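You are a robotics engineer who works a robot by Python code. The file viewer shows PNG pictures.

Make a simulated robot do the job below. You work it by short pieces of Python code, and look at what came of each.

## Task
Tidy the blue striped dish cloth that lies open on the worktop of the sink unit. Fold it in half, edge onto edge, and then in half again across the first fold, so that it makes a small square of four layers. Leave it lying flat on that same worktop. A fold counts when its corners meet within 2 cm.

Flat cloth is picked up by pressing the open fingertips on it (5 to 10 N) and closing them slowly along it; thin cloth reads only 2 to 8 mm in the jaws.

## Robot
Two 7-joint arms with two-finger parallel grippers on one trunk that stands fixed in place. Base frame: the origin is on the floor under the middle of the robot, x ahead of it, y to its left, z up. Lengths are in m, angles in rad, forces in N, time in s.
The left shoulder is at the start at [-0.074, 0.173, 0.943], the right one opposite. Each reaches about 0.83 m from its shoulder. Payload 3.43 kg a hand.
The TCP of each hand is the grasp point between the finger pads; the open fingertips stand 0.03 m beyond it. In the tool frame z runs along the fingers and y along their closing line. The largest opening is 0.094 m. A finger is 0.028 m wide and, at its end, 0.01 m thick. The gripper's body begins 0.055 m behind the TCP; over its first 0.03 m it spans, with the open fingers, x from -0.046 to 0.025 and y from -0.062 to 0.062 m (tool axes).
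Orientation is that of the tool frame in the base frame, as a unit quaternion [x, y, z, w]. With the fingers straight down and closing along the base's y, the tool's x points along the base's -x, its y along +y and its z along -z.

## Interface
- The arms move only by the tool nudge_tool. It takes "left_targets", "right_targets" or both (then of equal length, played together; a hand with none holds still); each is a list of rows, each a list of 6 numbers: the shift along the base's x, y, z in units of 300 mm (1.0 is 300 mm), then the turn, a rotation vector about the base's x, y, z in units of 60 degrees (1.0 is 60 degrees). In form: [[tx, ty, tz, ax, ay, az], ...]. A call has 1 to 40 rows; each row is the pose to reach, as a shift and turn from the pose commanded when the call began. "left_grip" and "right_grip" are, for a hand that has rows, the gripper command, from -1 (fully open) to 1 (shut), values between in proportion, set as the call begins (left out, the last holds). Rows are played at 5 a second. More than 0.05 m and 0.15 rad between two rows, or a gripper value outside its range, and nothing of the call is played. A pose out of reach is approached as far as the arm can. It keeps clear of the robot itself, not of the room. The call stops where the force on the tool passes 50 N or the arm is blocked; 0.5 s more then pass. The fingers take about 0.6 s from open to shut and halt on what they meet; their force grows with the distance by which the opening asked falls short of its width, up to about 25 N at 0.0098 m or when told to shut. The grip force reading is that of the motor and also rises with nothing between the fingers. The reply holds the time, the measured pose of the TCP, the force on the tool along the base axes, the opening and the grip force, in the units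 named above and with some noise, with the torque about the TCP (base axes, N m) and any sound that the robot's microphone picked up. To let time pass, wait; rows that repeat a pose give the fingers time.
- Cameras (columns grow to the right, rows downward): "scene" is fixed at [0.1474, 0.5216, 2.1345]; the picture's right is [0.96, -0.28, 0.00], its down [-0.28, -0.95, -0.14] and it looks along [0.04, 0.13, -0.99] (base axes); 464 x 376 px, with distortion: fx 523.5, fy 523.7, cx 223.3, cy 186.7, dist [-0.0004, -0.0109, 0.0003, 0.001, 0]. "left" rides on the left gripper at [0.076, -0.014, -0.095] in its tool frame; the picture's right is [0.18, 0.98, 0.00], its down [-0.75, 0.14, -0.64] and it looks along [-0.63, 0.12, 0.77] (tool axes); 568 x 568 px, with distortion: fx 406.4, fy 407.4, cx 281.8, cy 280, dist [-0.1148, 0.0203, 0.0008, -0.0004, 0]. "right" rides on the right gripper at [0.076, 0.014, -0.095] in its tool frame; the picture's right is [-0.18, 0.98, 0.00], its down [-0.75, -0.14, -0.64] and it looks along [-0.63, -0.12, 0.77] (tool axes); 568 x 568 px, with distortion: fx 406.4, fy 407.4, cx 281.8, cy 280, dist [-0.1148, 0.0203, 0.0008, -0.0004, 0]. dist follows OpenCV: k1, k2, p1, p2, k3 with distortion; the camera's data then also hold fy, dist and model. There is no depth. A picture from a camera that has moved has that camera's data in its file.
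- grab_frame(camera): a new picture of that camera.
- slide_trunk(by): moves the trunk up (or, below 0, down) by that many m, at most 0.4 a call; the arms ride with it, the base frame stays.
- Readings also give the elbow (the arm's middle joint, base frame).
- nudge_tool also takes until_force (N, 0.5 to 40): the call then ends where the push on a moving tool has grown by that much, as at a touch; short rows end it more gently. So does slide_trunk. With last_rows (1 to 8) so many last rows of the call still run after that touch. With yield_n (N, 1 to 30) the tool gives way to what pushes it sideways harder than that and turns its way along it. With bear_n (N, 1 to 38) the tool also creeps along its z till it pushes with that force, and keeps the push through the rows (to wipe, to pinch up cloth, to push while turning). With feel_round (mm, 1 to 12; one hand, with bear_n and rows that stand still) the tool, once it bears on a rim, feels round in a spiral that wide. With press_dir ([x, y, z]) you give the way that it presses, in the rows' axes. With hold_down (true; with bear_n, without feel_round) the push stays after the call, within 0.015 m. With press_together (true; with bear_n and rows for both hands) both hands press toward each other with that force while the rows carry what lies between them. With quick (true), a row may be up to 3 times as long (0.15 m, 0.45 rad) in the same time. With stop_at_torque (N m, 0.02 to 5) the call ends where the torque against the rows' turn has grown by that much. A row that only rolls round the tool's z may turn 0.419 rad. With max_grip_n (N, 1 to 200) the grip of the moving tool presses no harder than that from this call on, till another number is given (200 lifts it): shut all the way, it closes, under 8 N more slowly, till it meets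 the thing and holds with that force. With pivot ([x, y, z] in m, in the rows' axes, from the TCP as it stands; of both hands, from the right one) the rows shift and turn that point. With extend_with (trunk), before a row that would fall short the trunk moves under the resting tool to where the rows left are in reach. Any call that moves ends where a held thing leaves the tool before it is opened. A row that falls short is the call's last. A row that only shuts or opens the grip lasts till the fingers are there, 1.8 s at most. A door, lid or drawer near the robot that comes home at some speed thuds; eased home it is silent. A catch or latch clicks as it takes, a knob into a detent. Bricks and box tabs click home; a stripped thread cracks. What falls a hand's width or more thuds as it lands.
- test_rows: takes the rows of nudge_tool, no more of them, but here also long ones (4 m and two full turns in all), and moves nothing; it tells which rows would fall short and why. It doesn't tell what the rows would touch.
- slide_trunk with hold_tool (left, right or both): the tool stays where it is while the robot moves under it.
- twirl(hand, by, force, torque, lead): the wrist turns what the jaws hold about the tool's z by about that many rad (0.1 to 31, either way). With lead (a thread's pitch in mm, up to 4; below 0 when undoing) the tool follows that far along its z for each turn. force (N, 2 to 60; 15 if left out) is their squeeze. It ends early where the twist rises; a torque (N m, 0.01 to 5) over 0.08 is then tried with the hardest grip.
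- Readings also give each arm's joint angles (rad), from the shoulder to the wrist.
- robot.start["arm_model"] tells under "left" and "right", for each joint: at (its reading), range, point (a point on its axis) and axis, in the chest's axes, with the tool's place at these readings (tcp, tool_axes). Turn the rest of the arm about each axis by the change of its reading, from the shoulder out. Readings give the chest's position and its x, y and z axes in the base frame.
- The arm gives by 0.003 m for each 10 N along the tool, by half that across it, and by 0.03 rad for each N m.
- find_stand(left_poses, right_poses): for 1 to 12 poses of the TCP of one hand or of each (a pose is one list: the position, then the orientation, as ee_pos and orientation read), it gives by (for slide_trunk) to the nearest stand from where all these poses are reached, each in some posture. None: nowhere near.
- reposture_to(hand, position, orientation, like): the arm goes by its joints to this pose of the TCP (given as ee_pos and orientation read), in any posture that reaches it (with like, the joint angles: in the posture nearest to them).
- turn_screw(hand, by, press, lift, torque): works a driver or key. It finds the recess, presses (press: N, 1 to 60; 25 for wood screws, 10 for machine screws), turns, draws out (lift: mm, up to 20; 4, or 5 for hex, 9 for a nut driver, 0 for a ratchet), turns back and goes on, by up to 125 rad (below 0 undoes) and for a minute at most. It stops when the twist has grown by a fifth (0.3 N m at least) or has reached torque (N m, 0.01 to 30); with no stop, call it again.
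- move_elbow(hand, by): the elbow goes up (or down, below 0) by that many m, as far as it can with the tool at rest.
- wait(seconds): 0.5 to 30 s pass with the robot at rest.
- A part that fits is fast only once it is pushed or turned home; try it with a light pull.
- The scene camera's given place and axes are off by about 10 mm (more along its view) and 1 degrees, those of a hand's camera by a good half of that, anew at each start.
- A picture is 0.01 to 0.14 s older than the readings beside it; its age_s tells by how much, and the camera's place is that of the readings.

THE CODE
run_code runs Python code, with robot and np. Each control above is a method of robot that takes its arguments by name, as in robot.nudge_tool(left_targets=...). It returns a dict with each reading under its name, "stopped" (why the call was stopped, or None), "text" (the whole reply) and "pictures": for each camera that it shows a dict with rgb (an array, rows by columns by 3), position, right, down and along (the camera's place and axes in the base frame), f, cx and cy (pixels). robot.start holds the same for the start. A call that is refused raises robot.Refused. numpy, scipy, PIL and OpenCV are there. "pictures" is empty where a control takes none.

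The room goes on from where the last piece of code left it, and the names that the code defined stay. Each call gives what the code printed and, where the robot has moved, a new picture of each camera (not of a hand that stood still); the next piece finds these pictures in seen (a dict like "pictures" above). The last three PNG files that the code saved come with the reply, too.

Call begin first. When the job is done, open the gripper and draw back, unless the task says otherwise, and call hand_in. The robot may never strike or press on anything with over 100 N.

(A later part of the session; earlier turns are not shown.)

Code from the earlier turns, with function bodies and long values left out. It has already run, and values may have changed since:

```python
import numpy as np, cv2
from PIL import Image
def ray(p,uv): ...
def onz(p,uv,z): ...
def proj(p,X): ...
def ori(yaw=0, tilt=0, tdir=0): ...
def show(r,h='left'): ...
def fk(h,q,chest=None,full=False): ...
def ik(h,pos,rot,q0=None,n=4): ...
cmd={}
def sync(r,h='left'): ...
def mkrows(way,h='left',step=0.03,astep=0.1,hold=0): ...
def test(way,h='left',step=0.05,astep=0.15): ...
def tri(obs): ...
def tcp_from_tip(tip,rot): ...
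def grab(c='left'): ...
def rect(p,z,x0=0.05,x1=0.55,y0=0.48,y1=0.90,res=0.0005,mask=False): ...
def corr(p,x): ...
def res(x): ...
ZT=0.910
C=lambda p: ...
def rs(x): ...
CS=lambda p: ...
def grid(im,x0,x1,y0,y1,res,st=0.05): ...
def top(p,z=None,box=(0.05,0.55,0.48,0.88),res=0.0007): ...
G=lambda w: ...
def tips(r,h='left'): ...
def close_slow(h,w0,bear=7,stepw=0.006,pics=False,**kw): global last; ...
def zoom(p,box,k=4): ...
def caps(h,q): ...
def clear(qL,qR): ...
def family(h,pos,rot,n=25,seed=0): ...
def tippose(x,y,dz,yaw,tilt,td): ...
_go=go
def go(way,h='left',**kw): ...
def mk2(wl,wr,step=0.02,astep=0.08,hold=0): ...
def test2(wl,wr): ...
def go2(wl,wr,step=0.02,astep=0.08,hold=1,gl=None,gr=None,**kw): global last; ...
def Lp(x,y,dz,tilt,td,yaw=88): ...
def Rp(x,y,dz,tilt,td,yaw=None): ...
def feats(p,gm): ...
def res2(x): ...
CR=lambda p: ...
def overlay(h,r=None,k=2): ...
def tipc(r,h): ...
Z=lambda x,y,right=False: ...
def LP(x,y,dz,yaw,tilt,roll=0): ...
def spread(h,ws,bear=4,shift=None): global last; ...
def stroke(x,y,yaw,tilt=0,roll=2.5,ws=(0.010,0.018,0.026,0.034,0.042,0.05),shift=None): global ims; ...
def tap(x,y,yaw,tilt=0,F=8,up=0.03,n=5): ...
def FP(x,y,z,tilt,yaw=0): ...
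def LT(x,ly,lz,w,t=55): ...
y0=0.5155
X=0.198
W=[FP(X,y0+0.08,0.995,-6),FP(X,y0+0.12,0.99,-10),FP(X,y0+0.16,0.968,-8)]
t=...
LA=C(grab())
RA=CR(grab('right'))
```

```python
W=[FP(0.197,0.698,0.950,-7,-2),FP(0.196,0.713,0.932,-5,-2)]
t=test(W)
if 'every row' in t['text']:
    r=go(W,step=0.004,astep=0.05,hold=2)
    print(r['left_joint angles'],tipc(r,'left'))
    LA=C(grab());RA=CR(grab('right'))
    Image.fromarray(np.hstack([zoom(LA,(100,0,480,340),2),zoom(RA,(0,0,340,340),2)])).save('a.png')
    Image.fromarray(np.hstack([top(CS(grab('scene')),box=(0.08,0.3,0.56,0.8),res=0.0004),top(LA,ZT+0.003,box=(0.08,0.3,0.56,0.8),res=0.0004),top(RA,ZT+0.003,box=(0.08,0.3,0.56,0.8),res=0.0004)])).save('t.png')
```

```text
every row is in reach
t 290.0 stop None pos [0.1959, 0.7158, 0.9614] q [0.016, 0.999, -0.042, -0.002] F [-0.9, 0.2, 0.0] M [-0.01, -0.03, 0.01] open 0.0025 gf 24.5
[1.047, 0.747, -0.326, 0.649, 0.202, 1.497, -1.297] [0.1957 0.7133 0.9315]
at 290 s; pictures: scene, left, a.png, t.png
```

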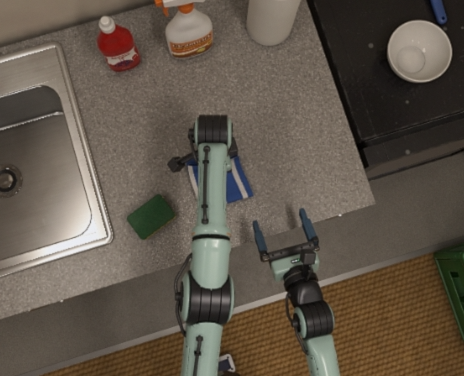

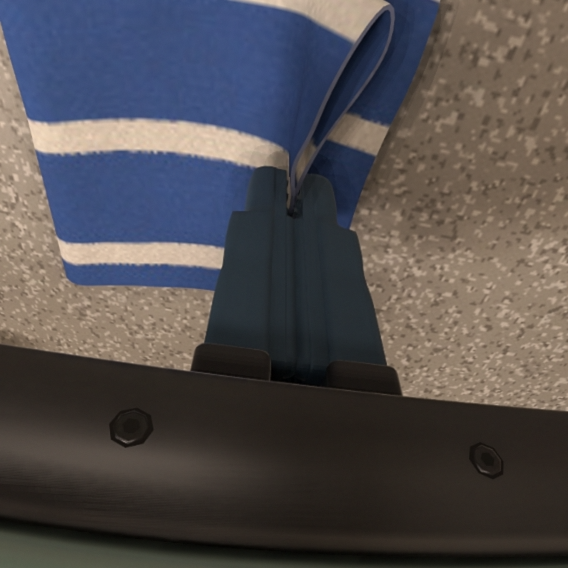

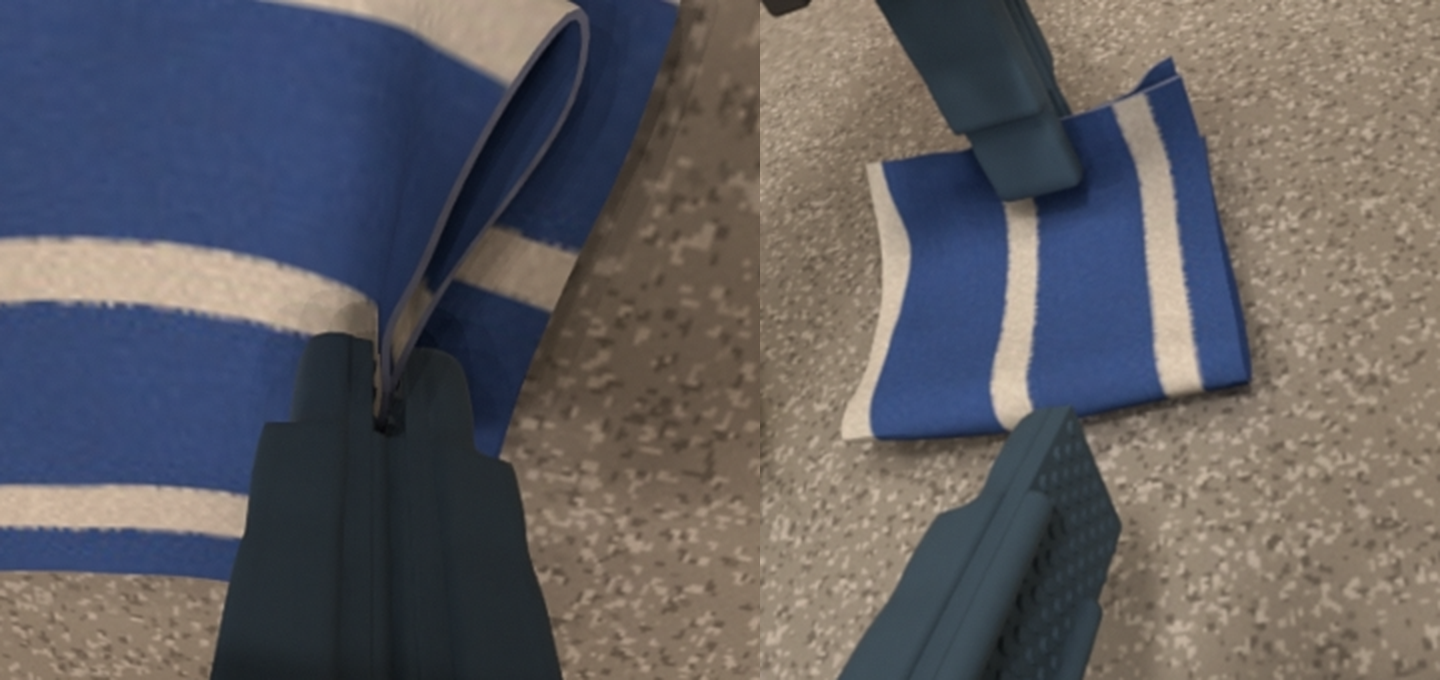

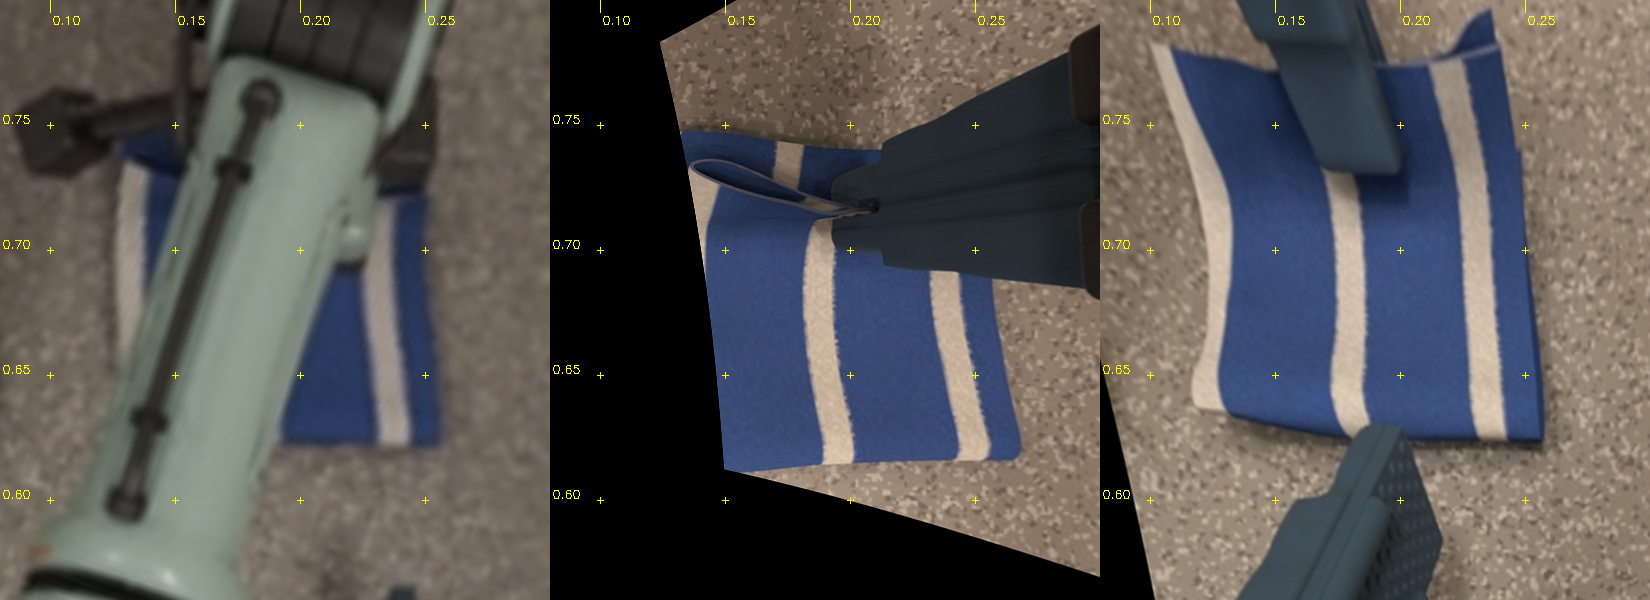

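```python
ims=[]
for w,tl in((0.012,-4),(0.022,-2),(0.034,0)):
    r=go([FP(0.196,0.7133+(w-0.0025)/2,0.930,tl,-2)],step=0.005,astep=0.05,hold=1,grip=G(w));ims.append(grab()['rgb'])
r=go([FP(0.196,0.729,0.975,5,-2)],step=0.006,hold=2);ims.append(grab()['rgb'])
Image.fromarray(np.hstack([i[:340,100:500] for i in ims])).save('a.png')
Image.fromarray(zoom(grab('right'),(0,0,300,260),3)).save('b.png')
```

```text
t 290.8 stop None pos [0.1956, 0.7206, 0.9597] q [0.021, 0.999, -0.034, 0.001] F [0.1, -0.4, -0.1] M [0.01, 0.03, -0.04] open 0.0118 gf 0.1
t 291.7 stop None pos [0.1966, 0.7229, 0.9592] q [0.017, 1.0, -0.018, -0.003] F [0.6, -0.7, -0.1] M [0.04, -0.03, 0.04] open 0.0216 gf 0.0
t 292.6 stop None pos [0.1969, 0.728, 0.9612] q [0.017, 1.0, -0.001, 0.002] F [-0.3, 0.1, 1.5] M [0.01, 0.0, -0.02] open 0.0337 gf 0.0
t 294.7 stop None pos [0.1947, 0.7273, 1.0038] q [0.018, 0.999, 0.044, 0.001] F [0.5, -1.0, 0.7] M [-0.02, -0.01, 0.01] open 0.0337 gf 0.2
at 295 s; pictures: scene, left, a.png, b.png
```

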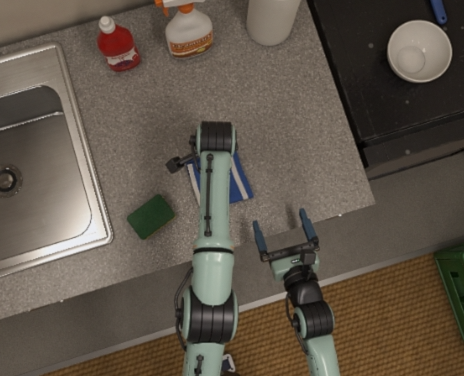

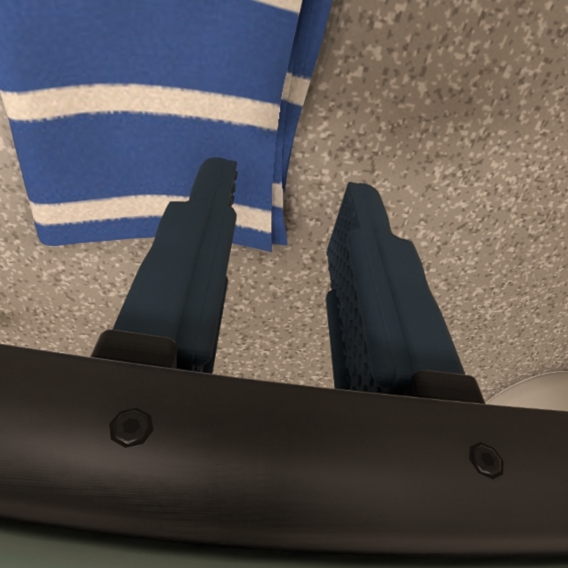

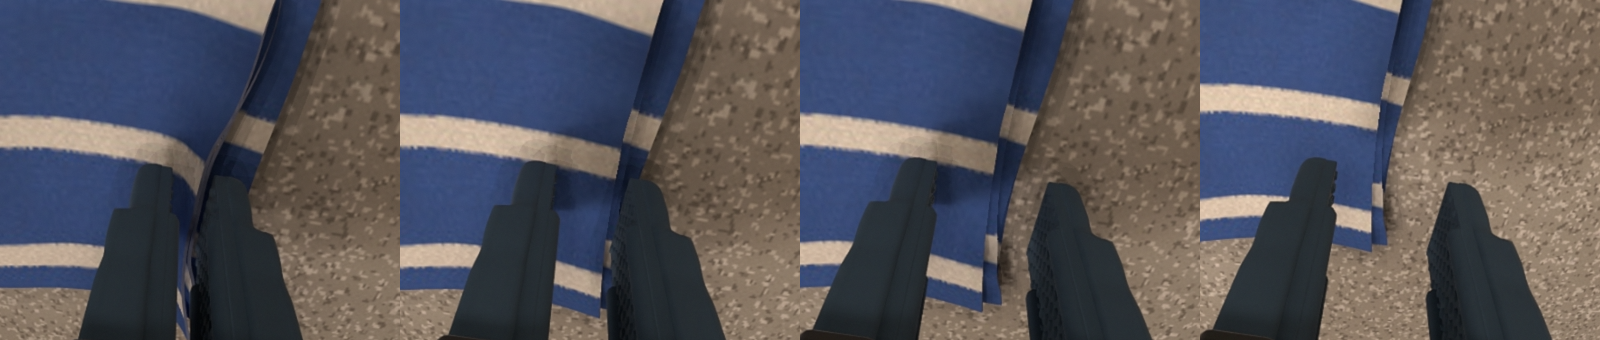

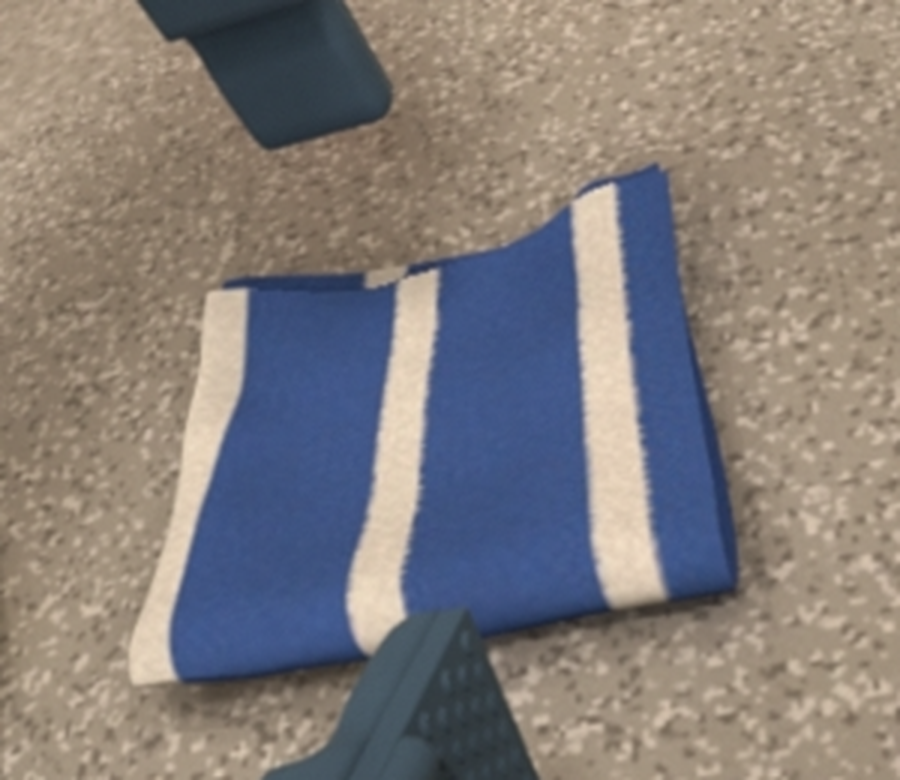

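```python
RA=CR(grab('right'))
r=go([Rp(0.33,0.45,0.10,58,88),Rp(0.38,0.28,0.12,55,75)],'right',step=0.025,hold=1,quiet=True)
V=[]
for P_,rot in [LP(0.19,0.70,0.07,10,0),LP(0.20,0.68,0.08,90,0),LP(0.22,0.70,0.07,170,0)]:
    t=test([(P_,rot)])
    if 'every row' in t['text']:
        r=go([(P_,rot)],step=0.02,hold=2,grip=-1); V.append(C(grab()))
for i,v in enumerate(V): Image.fromarray(zoom(v,(60,0,500,380),3)).save('v%d.png'%i)
```

```text
every row is in reach
t 299.4 stop None pos [0.1897, 0.6998, 1.0147] q [-0.088, 0.996, 0.0, -0.004] F [0.8, -0.3, 0.3] M [0.0, 0.04, -0.02] open 0.0938 gf 0.0
every row is in reach
t 302.8 stop None pos [0.1998, 0.6805, 1.0205] q [0.707, -0.707, -0.002, 0.0] F [-0.6, 0.1, -0.3] M [-0.03, 0.0, 0.0] open 0.0938 gf 0.0
every row is in reach
t 306.1 stop None pos [0.2198, 0.7007, 1.0123] q [0.996, -0.087, -0.003, 0.002] F [-0.1, -0.2, 0.9] M [0.03, 0.02, 0.02] open 0.0938 gf 0.0
at 306 s; pictures: scene, right, left, v0.png, v1.png, v2.png
```

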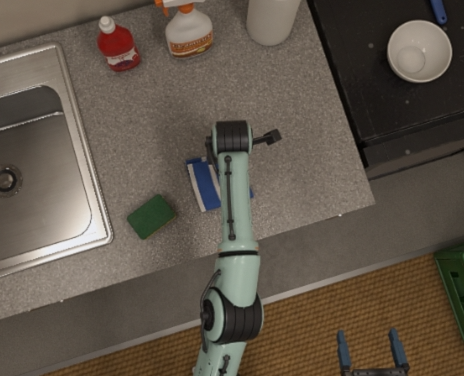

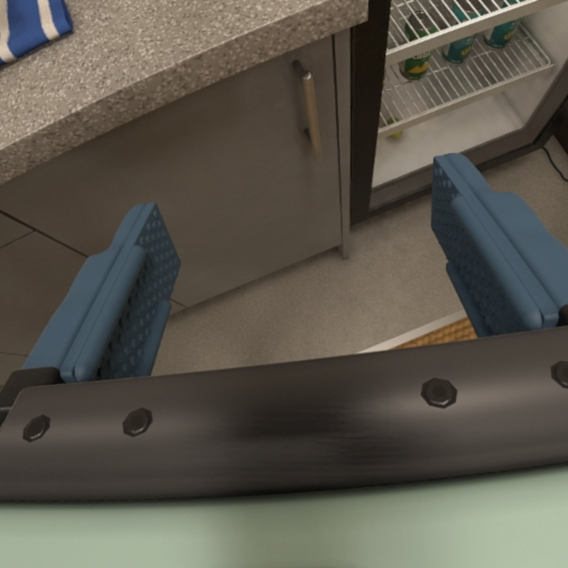

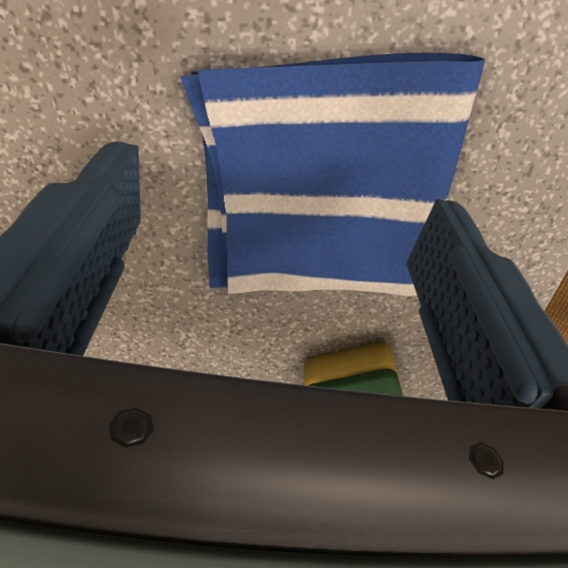

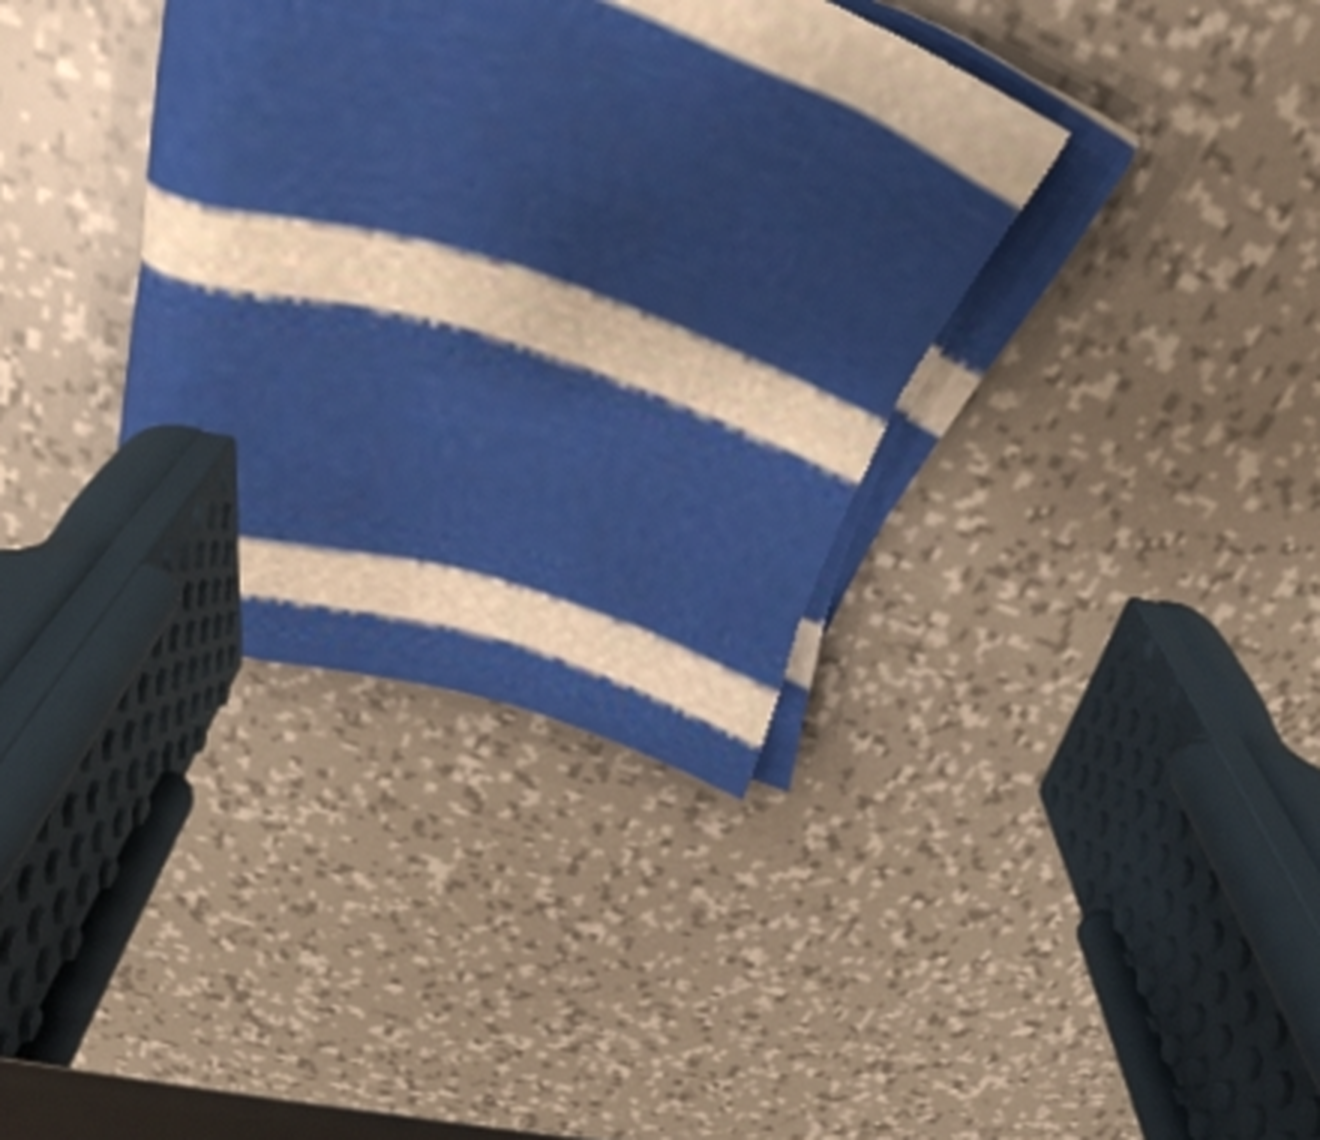

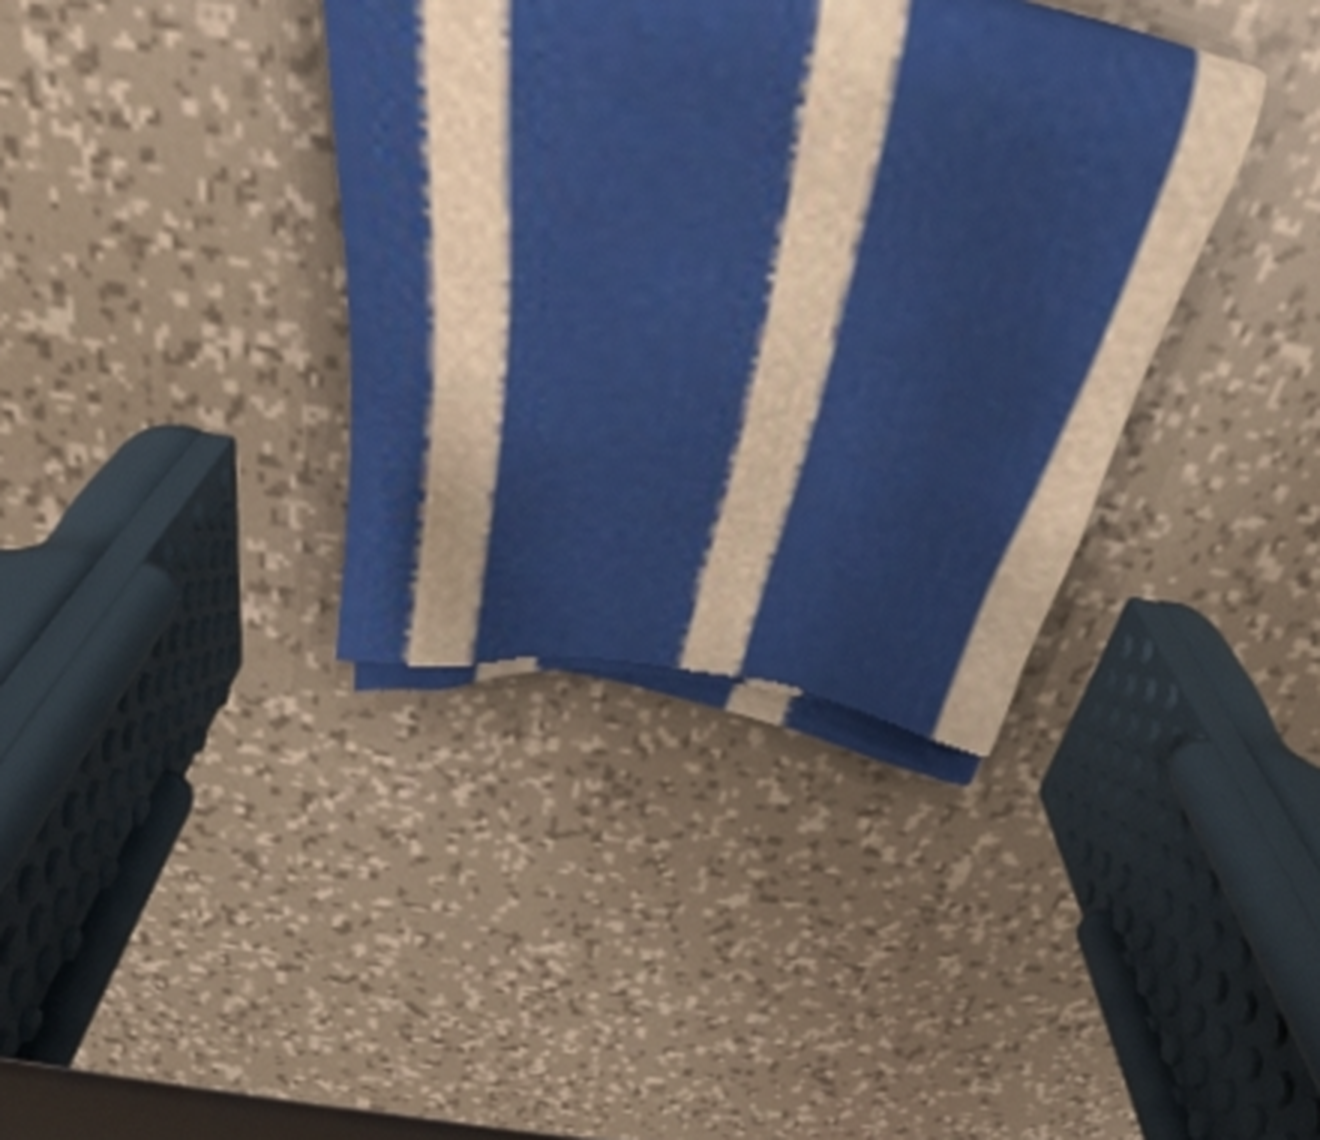

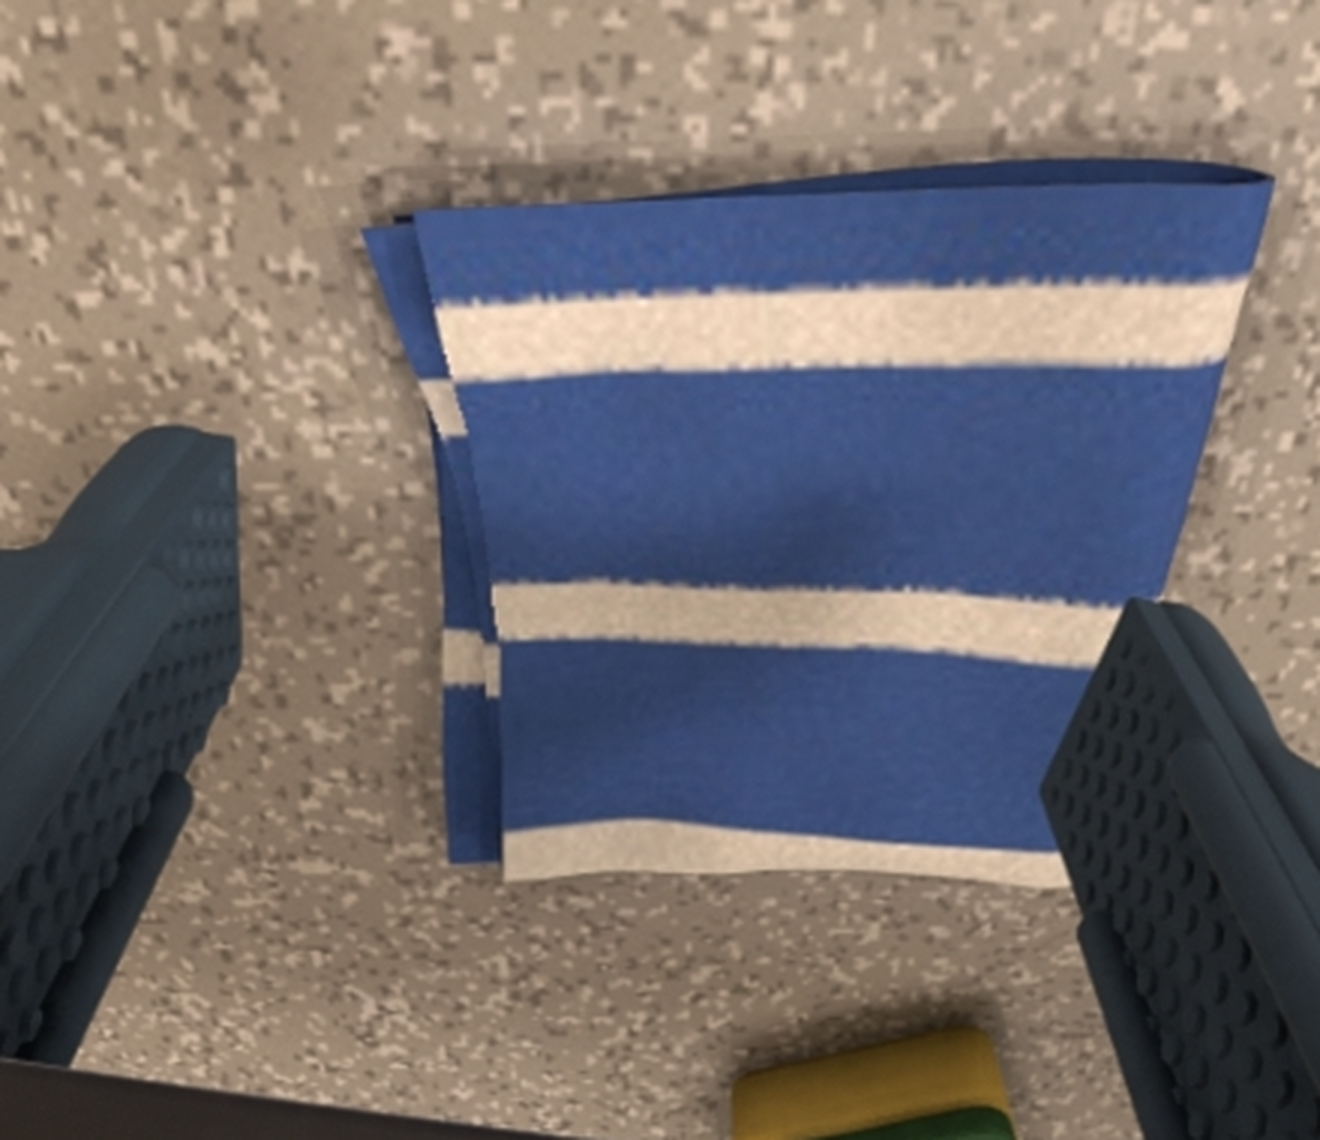

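```python
Z3=lambda x,y:(60+(x+.5)/3-.5,(y+.5)/3-.5)
def T3(*pp): return tri([(V[i],Z3(*p)) for i,p in enumerate(pp) if p is not None])
print('top open',T3((744,799),(338,659),(414,211)))
print('3rd open',T3((790,790),(355,690),(361,230)))
print('bottom open',onz(V[2],[Z3(393,217)],0.912))
print('top foldside',T3((1070,133),(990,755),(505,883)))
print('low foldside',T3((1137,147),(970,785),(449,864)))
print('near foldside',tri([(V[1],Z3(1265,75)),(RA,(130/3,680/3))]),'near open',tri([(V[2],Z3(1273,180)),(RA,(737/3,588/3))]))
```

```text
top open (array([0.2507, 0.736 , 0.9252]), [0.0016, 0.0014, 0.0016])
3rd open (array([0.2478, 0.7442, 0.9223]), [0.0016, 0.0012, 0.0014])
bottom open [[0.248  0.7406 0.912 ]]
top foldside (array([0.1326, 0.7321, 0.9287]), [0.0017, 0.0013, 0.0012])
low foldside (array([0.1308, 0.7441, 0.9216]), [0.0015, 0.0012, 0.0012])
near foldside (array([0.1324, 0.6193, 0.9264]), [0.001, 0.001]) near open (array([0.2574, 0.6163, 0.9172]), [0.0006, 0.0006])
at 306 s; pictures: none, as the robot has not moved
```

```python
r=go([LP(0.195,0.64,0.06,90,0)],step=0.02,hold=1,quiet=True)
def tap2(x,y,yaw,tilt=0,F=9,up=0.035,n=7):
    r=go([LP(x,y,up,yaw,tilt)],step=0.02,hold=2,quiet=True)
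    r=_go([LP(x,y,-0.006,yaw,tilt)],step=0.003,until_force=2.5,quiet=True)
    r=robot.nudge_tool(left_targets=[[0]*6]*n,bear_n=F,press_dir=[0,0,-1]);sync(r);print(tipc(r,'left'),r['left_force'],r['left_moment'])
    im=grab()['rgb']
    p,rr=cmd['left']
    r=go([(p+[0,0,up],rr)],step=0.006,hold=1,quiet=True)
    return im
ims=[tap2(0.194,0.630,90)]
r=go([LP(0.194,0.63,0.035,90,0)],hold=3,grip=G(0.03),quiet=True)
ims.append(tap2(0.194,0.628,90))
r=go([LP(0.194,0.63,0.035,90,0)],hold=3,grip=-1,quiet=True)
ims.append(tap2(0.191,0.685,90))
ims.append(tap2(0.190,0.727,90))
Image.fromarray(np.hstack([cv2.resize(i[:400],None,fx=0.8,fy=0.8) for i in ims])).save('a.png')
```

```text
err 0.008877499647986429 ["left joints allow a turn about the tool's z of: [3.665, -3.142]", "stopped in row 14 (left hand): the force on the tool changed by as much as was asked; the commanded pose now lies on the row's line, as far along as the tool got"]
[0.1953 0.6306 0.9143] [-1.2, -0.2, 8.6] [-0.08, -0.16, 0.02]
err 0.006041522986797299 ["left joints allow a turn about the tool's z of: [3.491, -3.142]"]
err 0.008411896337925197 ["left joints allow a turn about the tool's z of: [3.665, -3.142]", "stopped in row 14 (left hand): the force on the tool changed by as much as was asked; the commanded pose now lies on the row's line, as far along as the tool got"]
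[0.1935 0.6283 0.9131] [-0.5, -1.3, 10.1] [-0.07, -0.06, 0.02]
err 0.009102746838180135 ["left joints allow a turn about the tool's z of: [3.491, -3.142]", "stopped in row 14 (left hand): the force on the tool changed by as much as was asked; the commanded pose now lies on the row's line, as far along as the tool got"]
[0.19   0.6864 0.9136] [-1.0, -0.9, 9.7] [-0.02, -0.23, -0.01]
err 0.009893937537704513 ["left joints allow a turn about the tool's z of: [3.491, -2.967]", "stopped in row 13 (left hand): the force on the tool changed by as much as was asked; the commanded pose now lies on the row's line, as far along as the tool got"]
[0.1888 0.7273 0.9146] [-0.3, -1.0, 9.5] [-0.04, -0.11, -0.05]
at 341 s; pictures: scene, left, a.png
```

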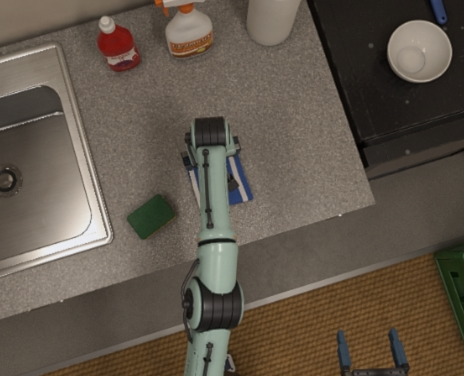

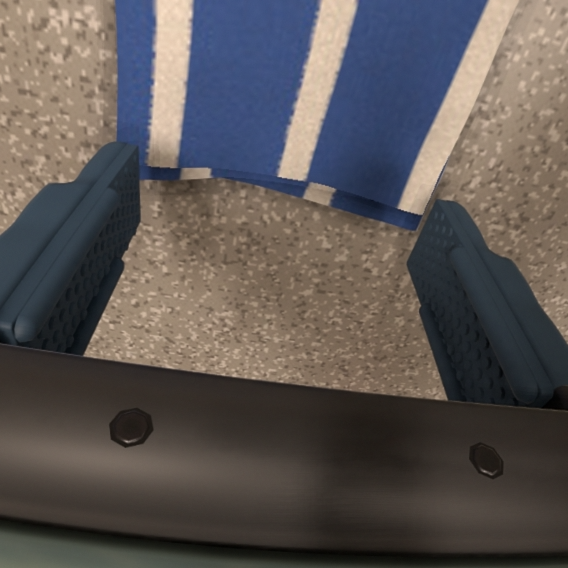

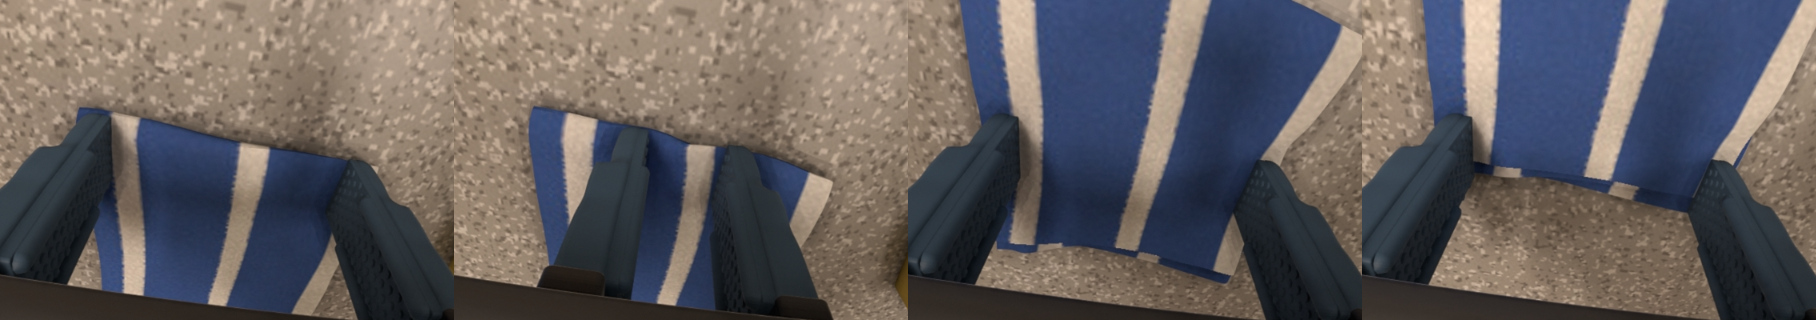

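```python
V=[]
for P_,rot in [LP(0.19,0.69,0.07,10,0),LP(0.20,0.665,0.08,90,0),LP(0.24,0.70,0.06,175,0)]:
    t=test([(P_,rot)])
    if 'every row' in t['text']:
        r=go([(P_,rot)],step=0.02,hold=2,grip=-1,quiet=True); V.append(C(grab()))
for i,v in enumerate(V): Image.fromarray(zoom(v,(60,0,500,380),3)).save('v%d.png'%i)
```

```text
every row is in reach
every row is in reach
every row is in reach
at 352 s; pictures: scene, left, v0.png, v1.png, v2.png
```

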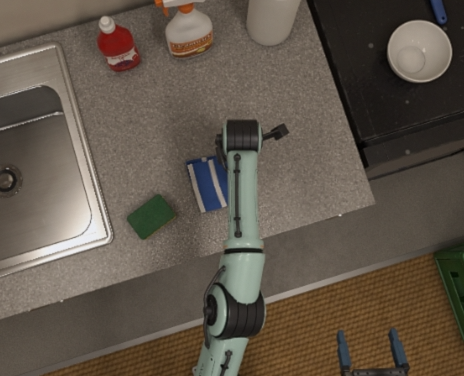

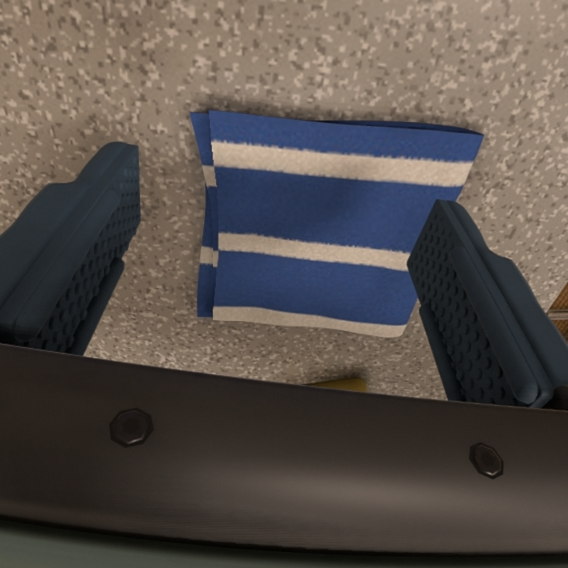

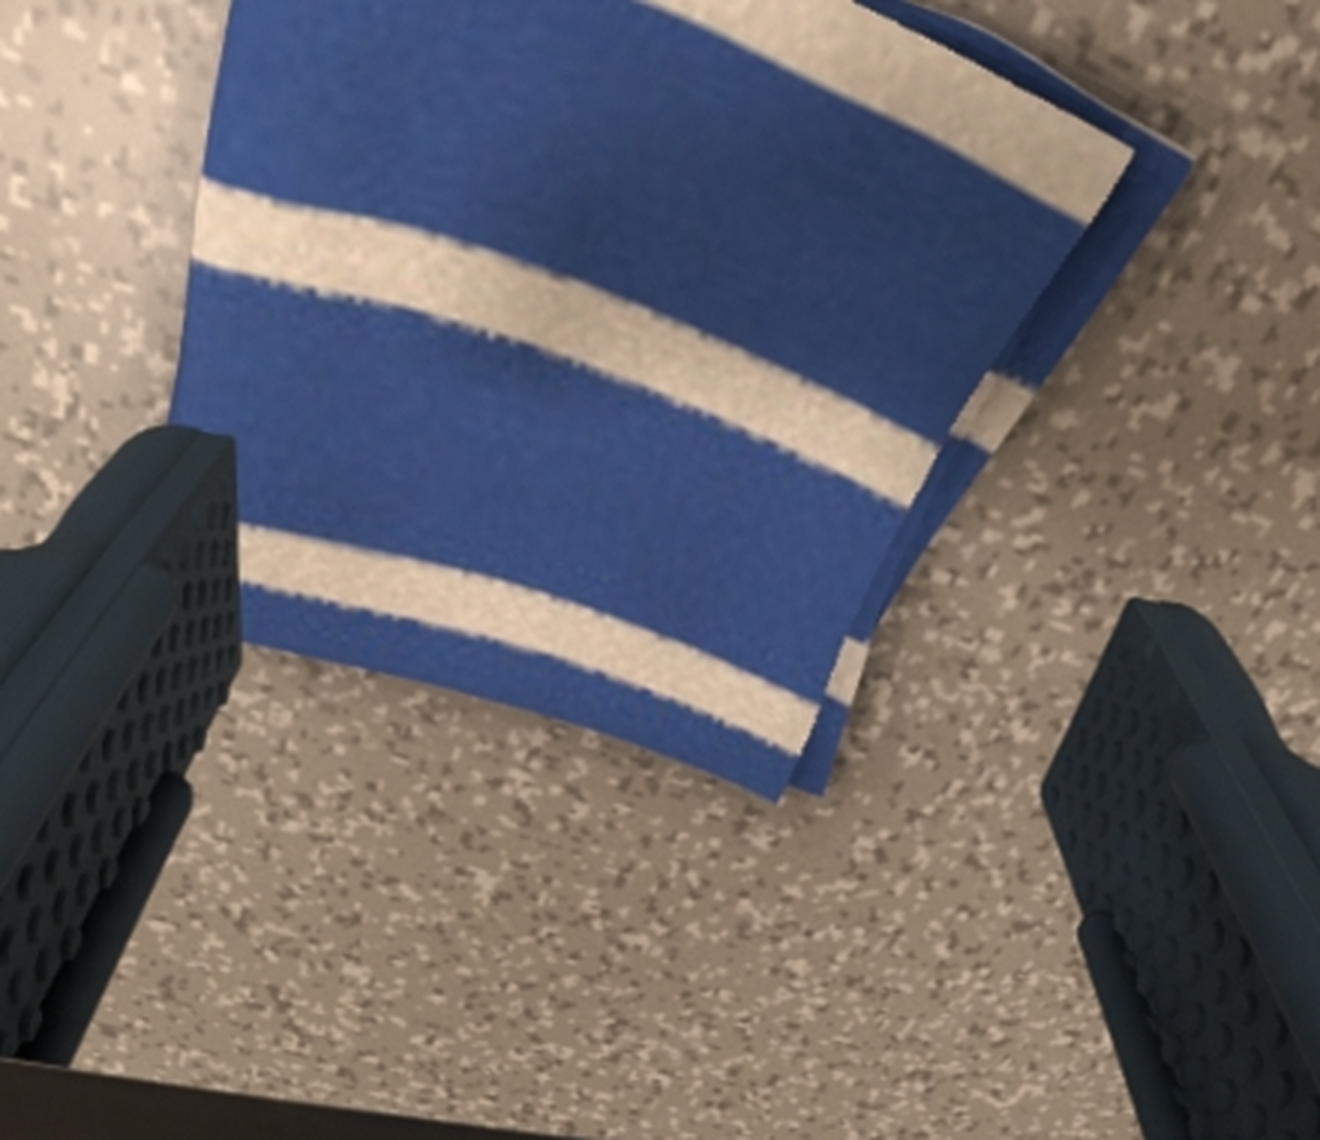

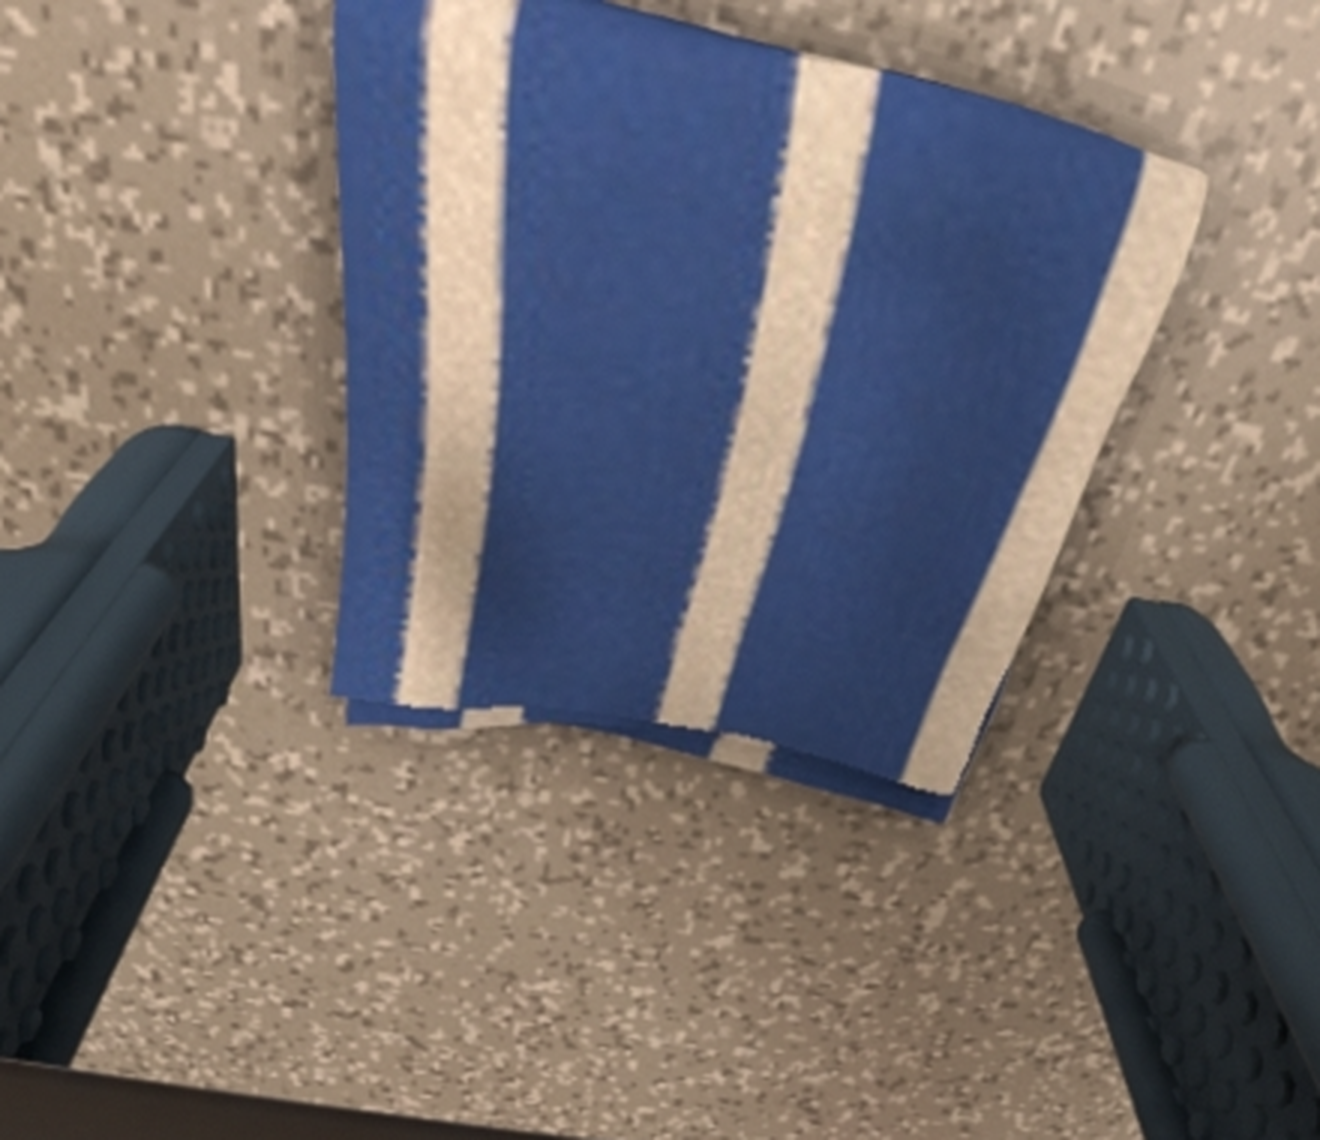

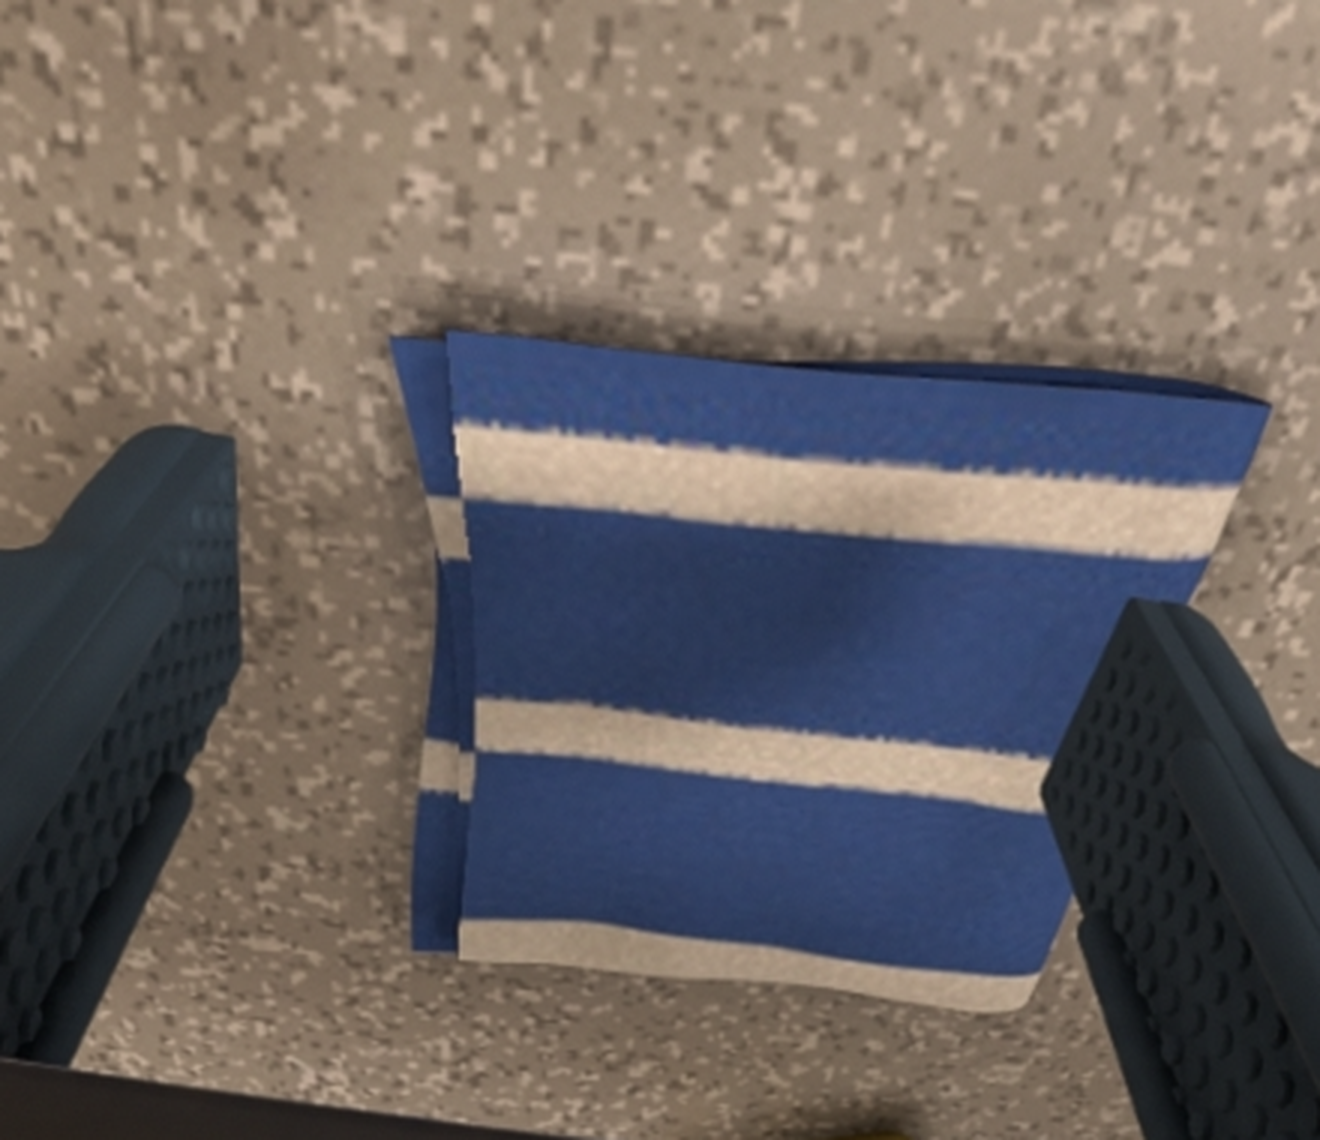

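```python
print('top open',T3((777,803),(332,694),(447,330)))
print('3rd open',T3((823,796),(347,726),(390,337)))
print('top foldside',T3((1133,151),(952,795),(459,960)))
print('low foldside',T3((1195,159),(945,822),(412,951)))
print('near foldside',T3(None,(1207,178),(1025,1008)))
for P_,rot in [LP(0.32,0.675,0.035,205,0)]:
    W=[LP(0.30,0.68,0.06,190,0),(P_,rot)]
    t=test(W)
    if 'every row' in t['text']:
        r=go(W,step=0.015,hold=2,quiet=True); VO=C(grab())
        im=zoom(VO,(150,120,430,360),5); Image.fromarray(np.clip(255*(im/255.)**0.7,0,255).astype(np.uint8)).save('a.png')
```

```text
top open (array([0.2543, 0.7341, 0.9187]), [0.0007, 0.0007, 0.0001])
3rd open (array([0.2518, 0.7427, 0.916 ]), [0.0005, 0.0004, 0.0002])
top foldside (array([0.1332, 0.733 , 0.9216]), [0.001, 0.0009, 0.0002])
low foldside (array([0.1307, 0.743 , 0.9177]), [0.0011, 0.0011, 0.0001])
near foldside (array([0.1314, 0.6173, 0.9209]), [0.0001, 0.0001])
every row is in reach
at 354 s; pictures: scene, left, a.png
```

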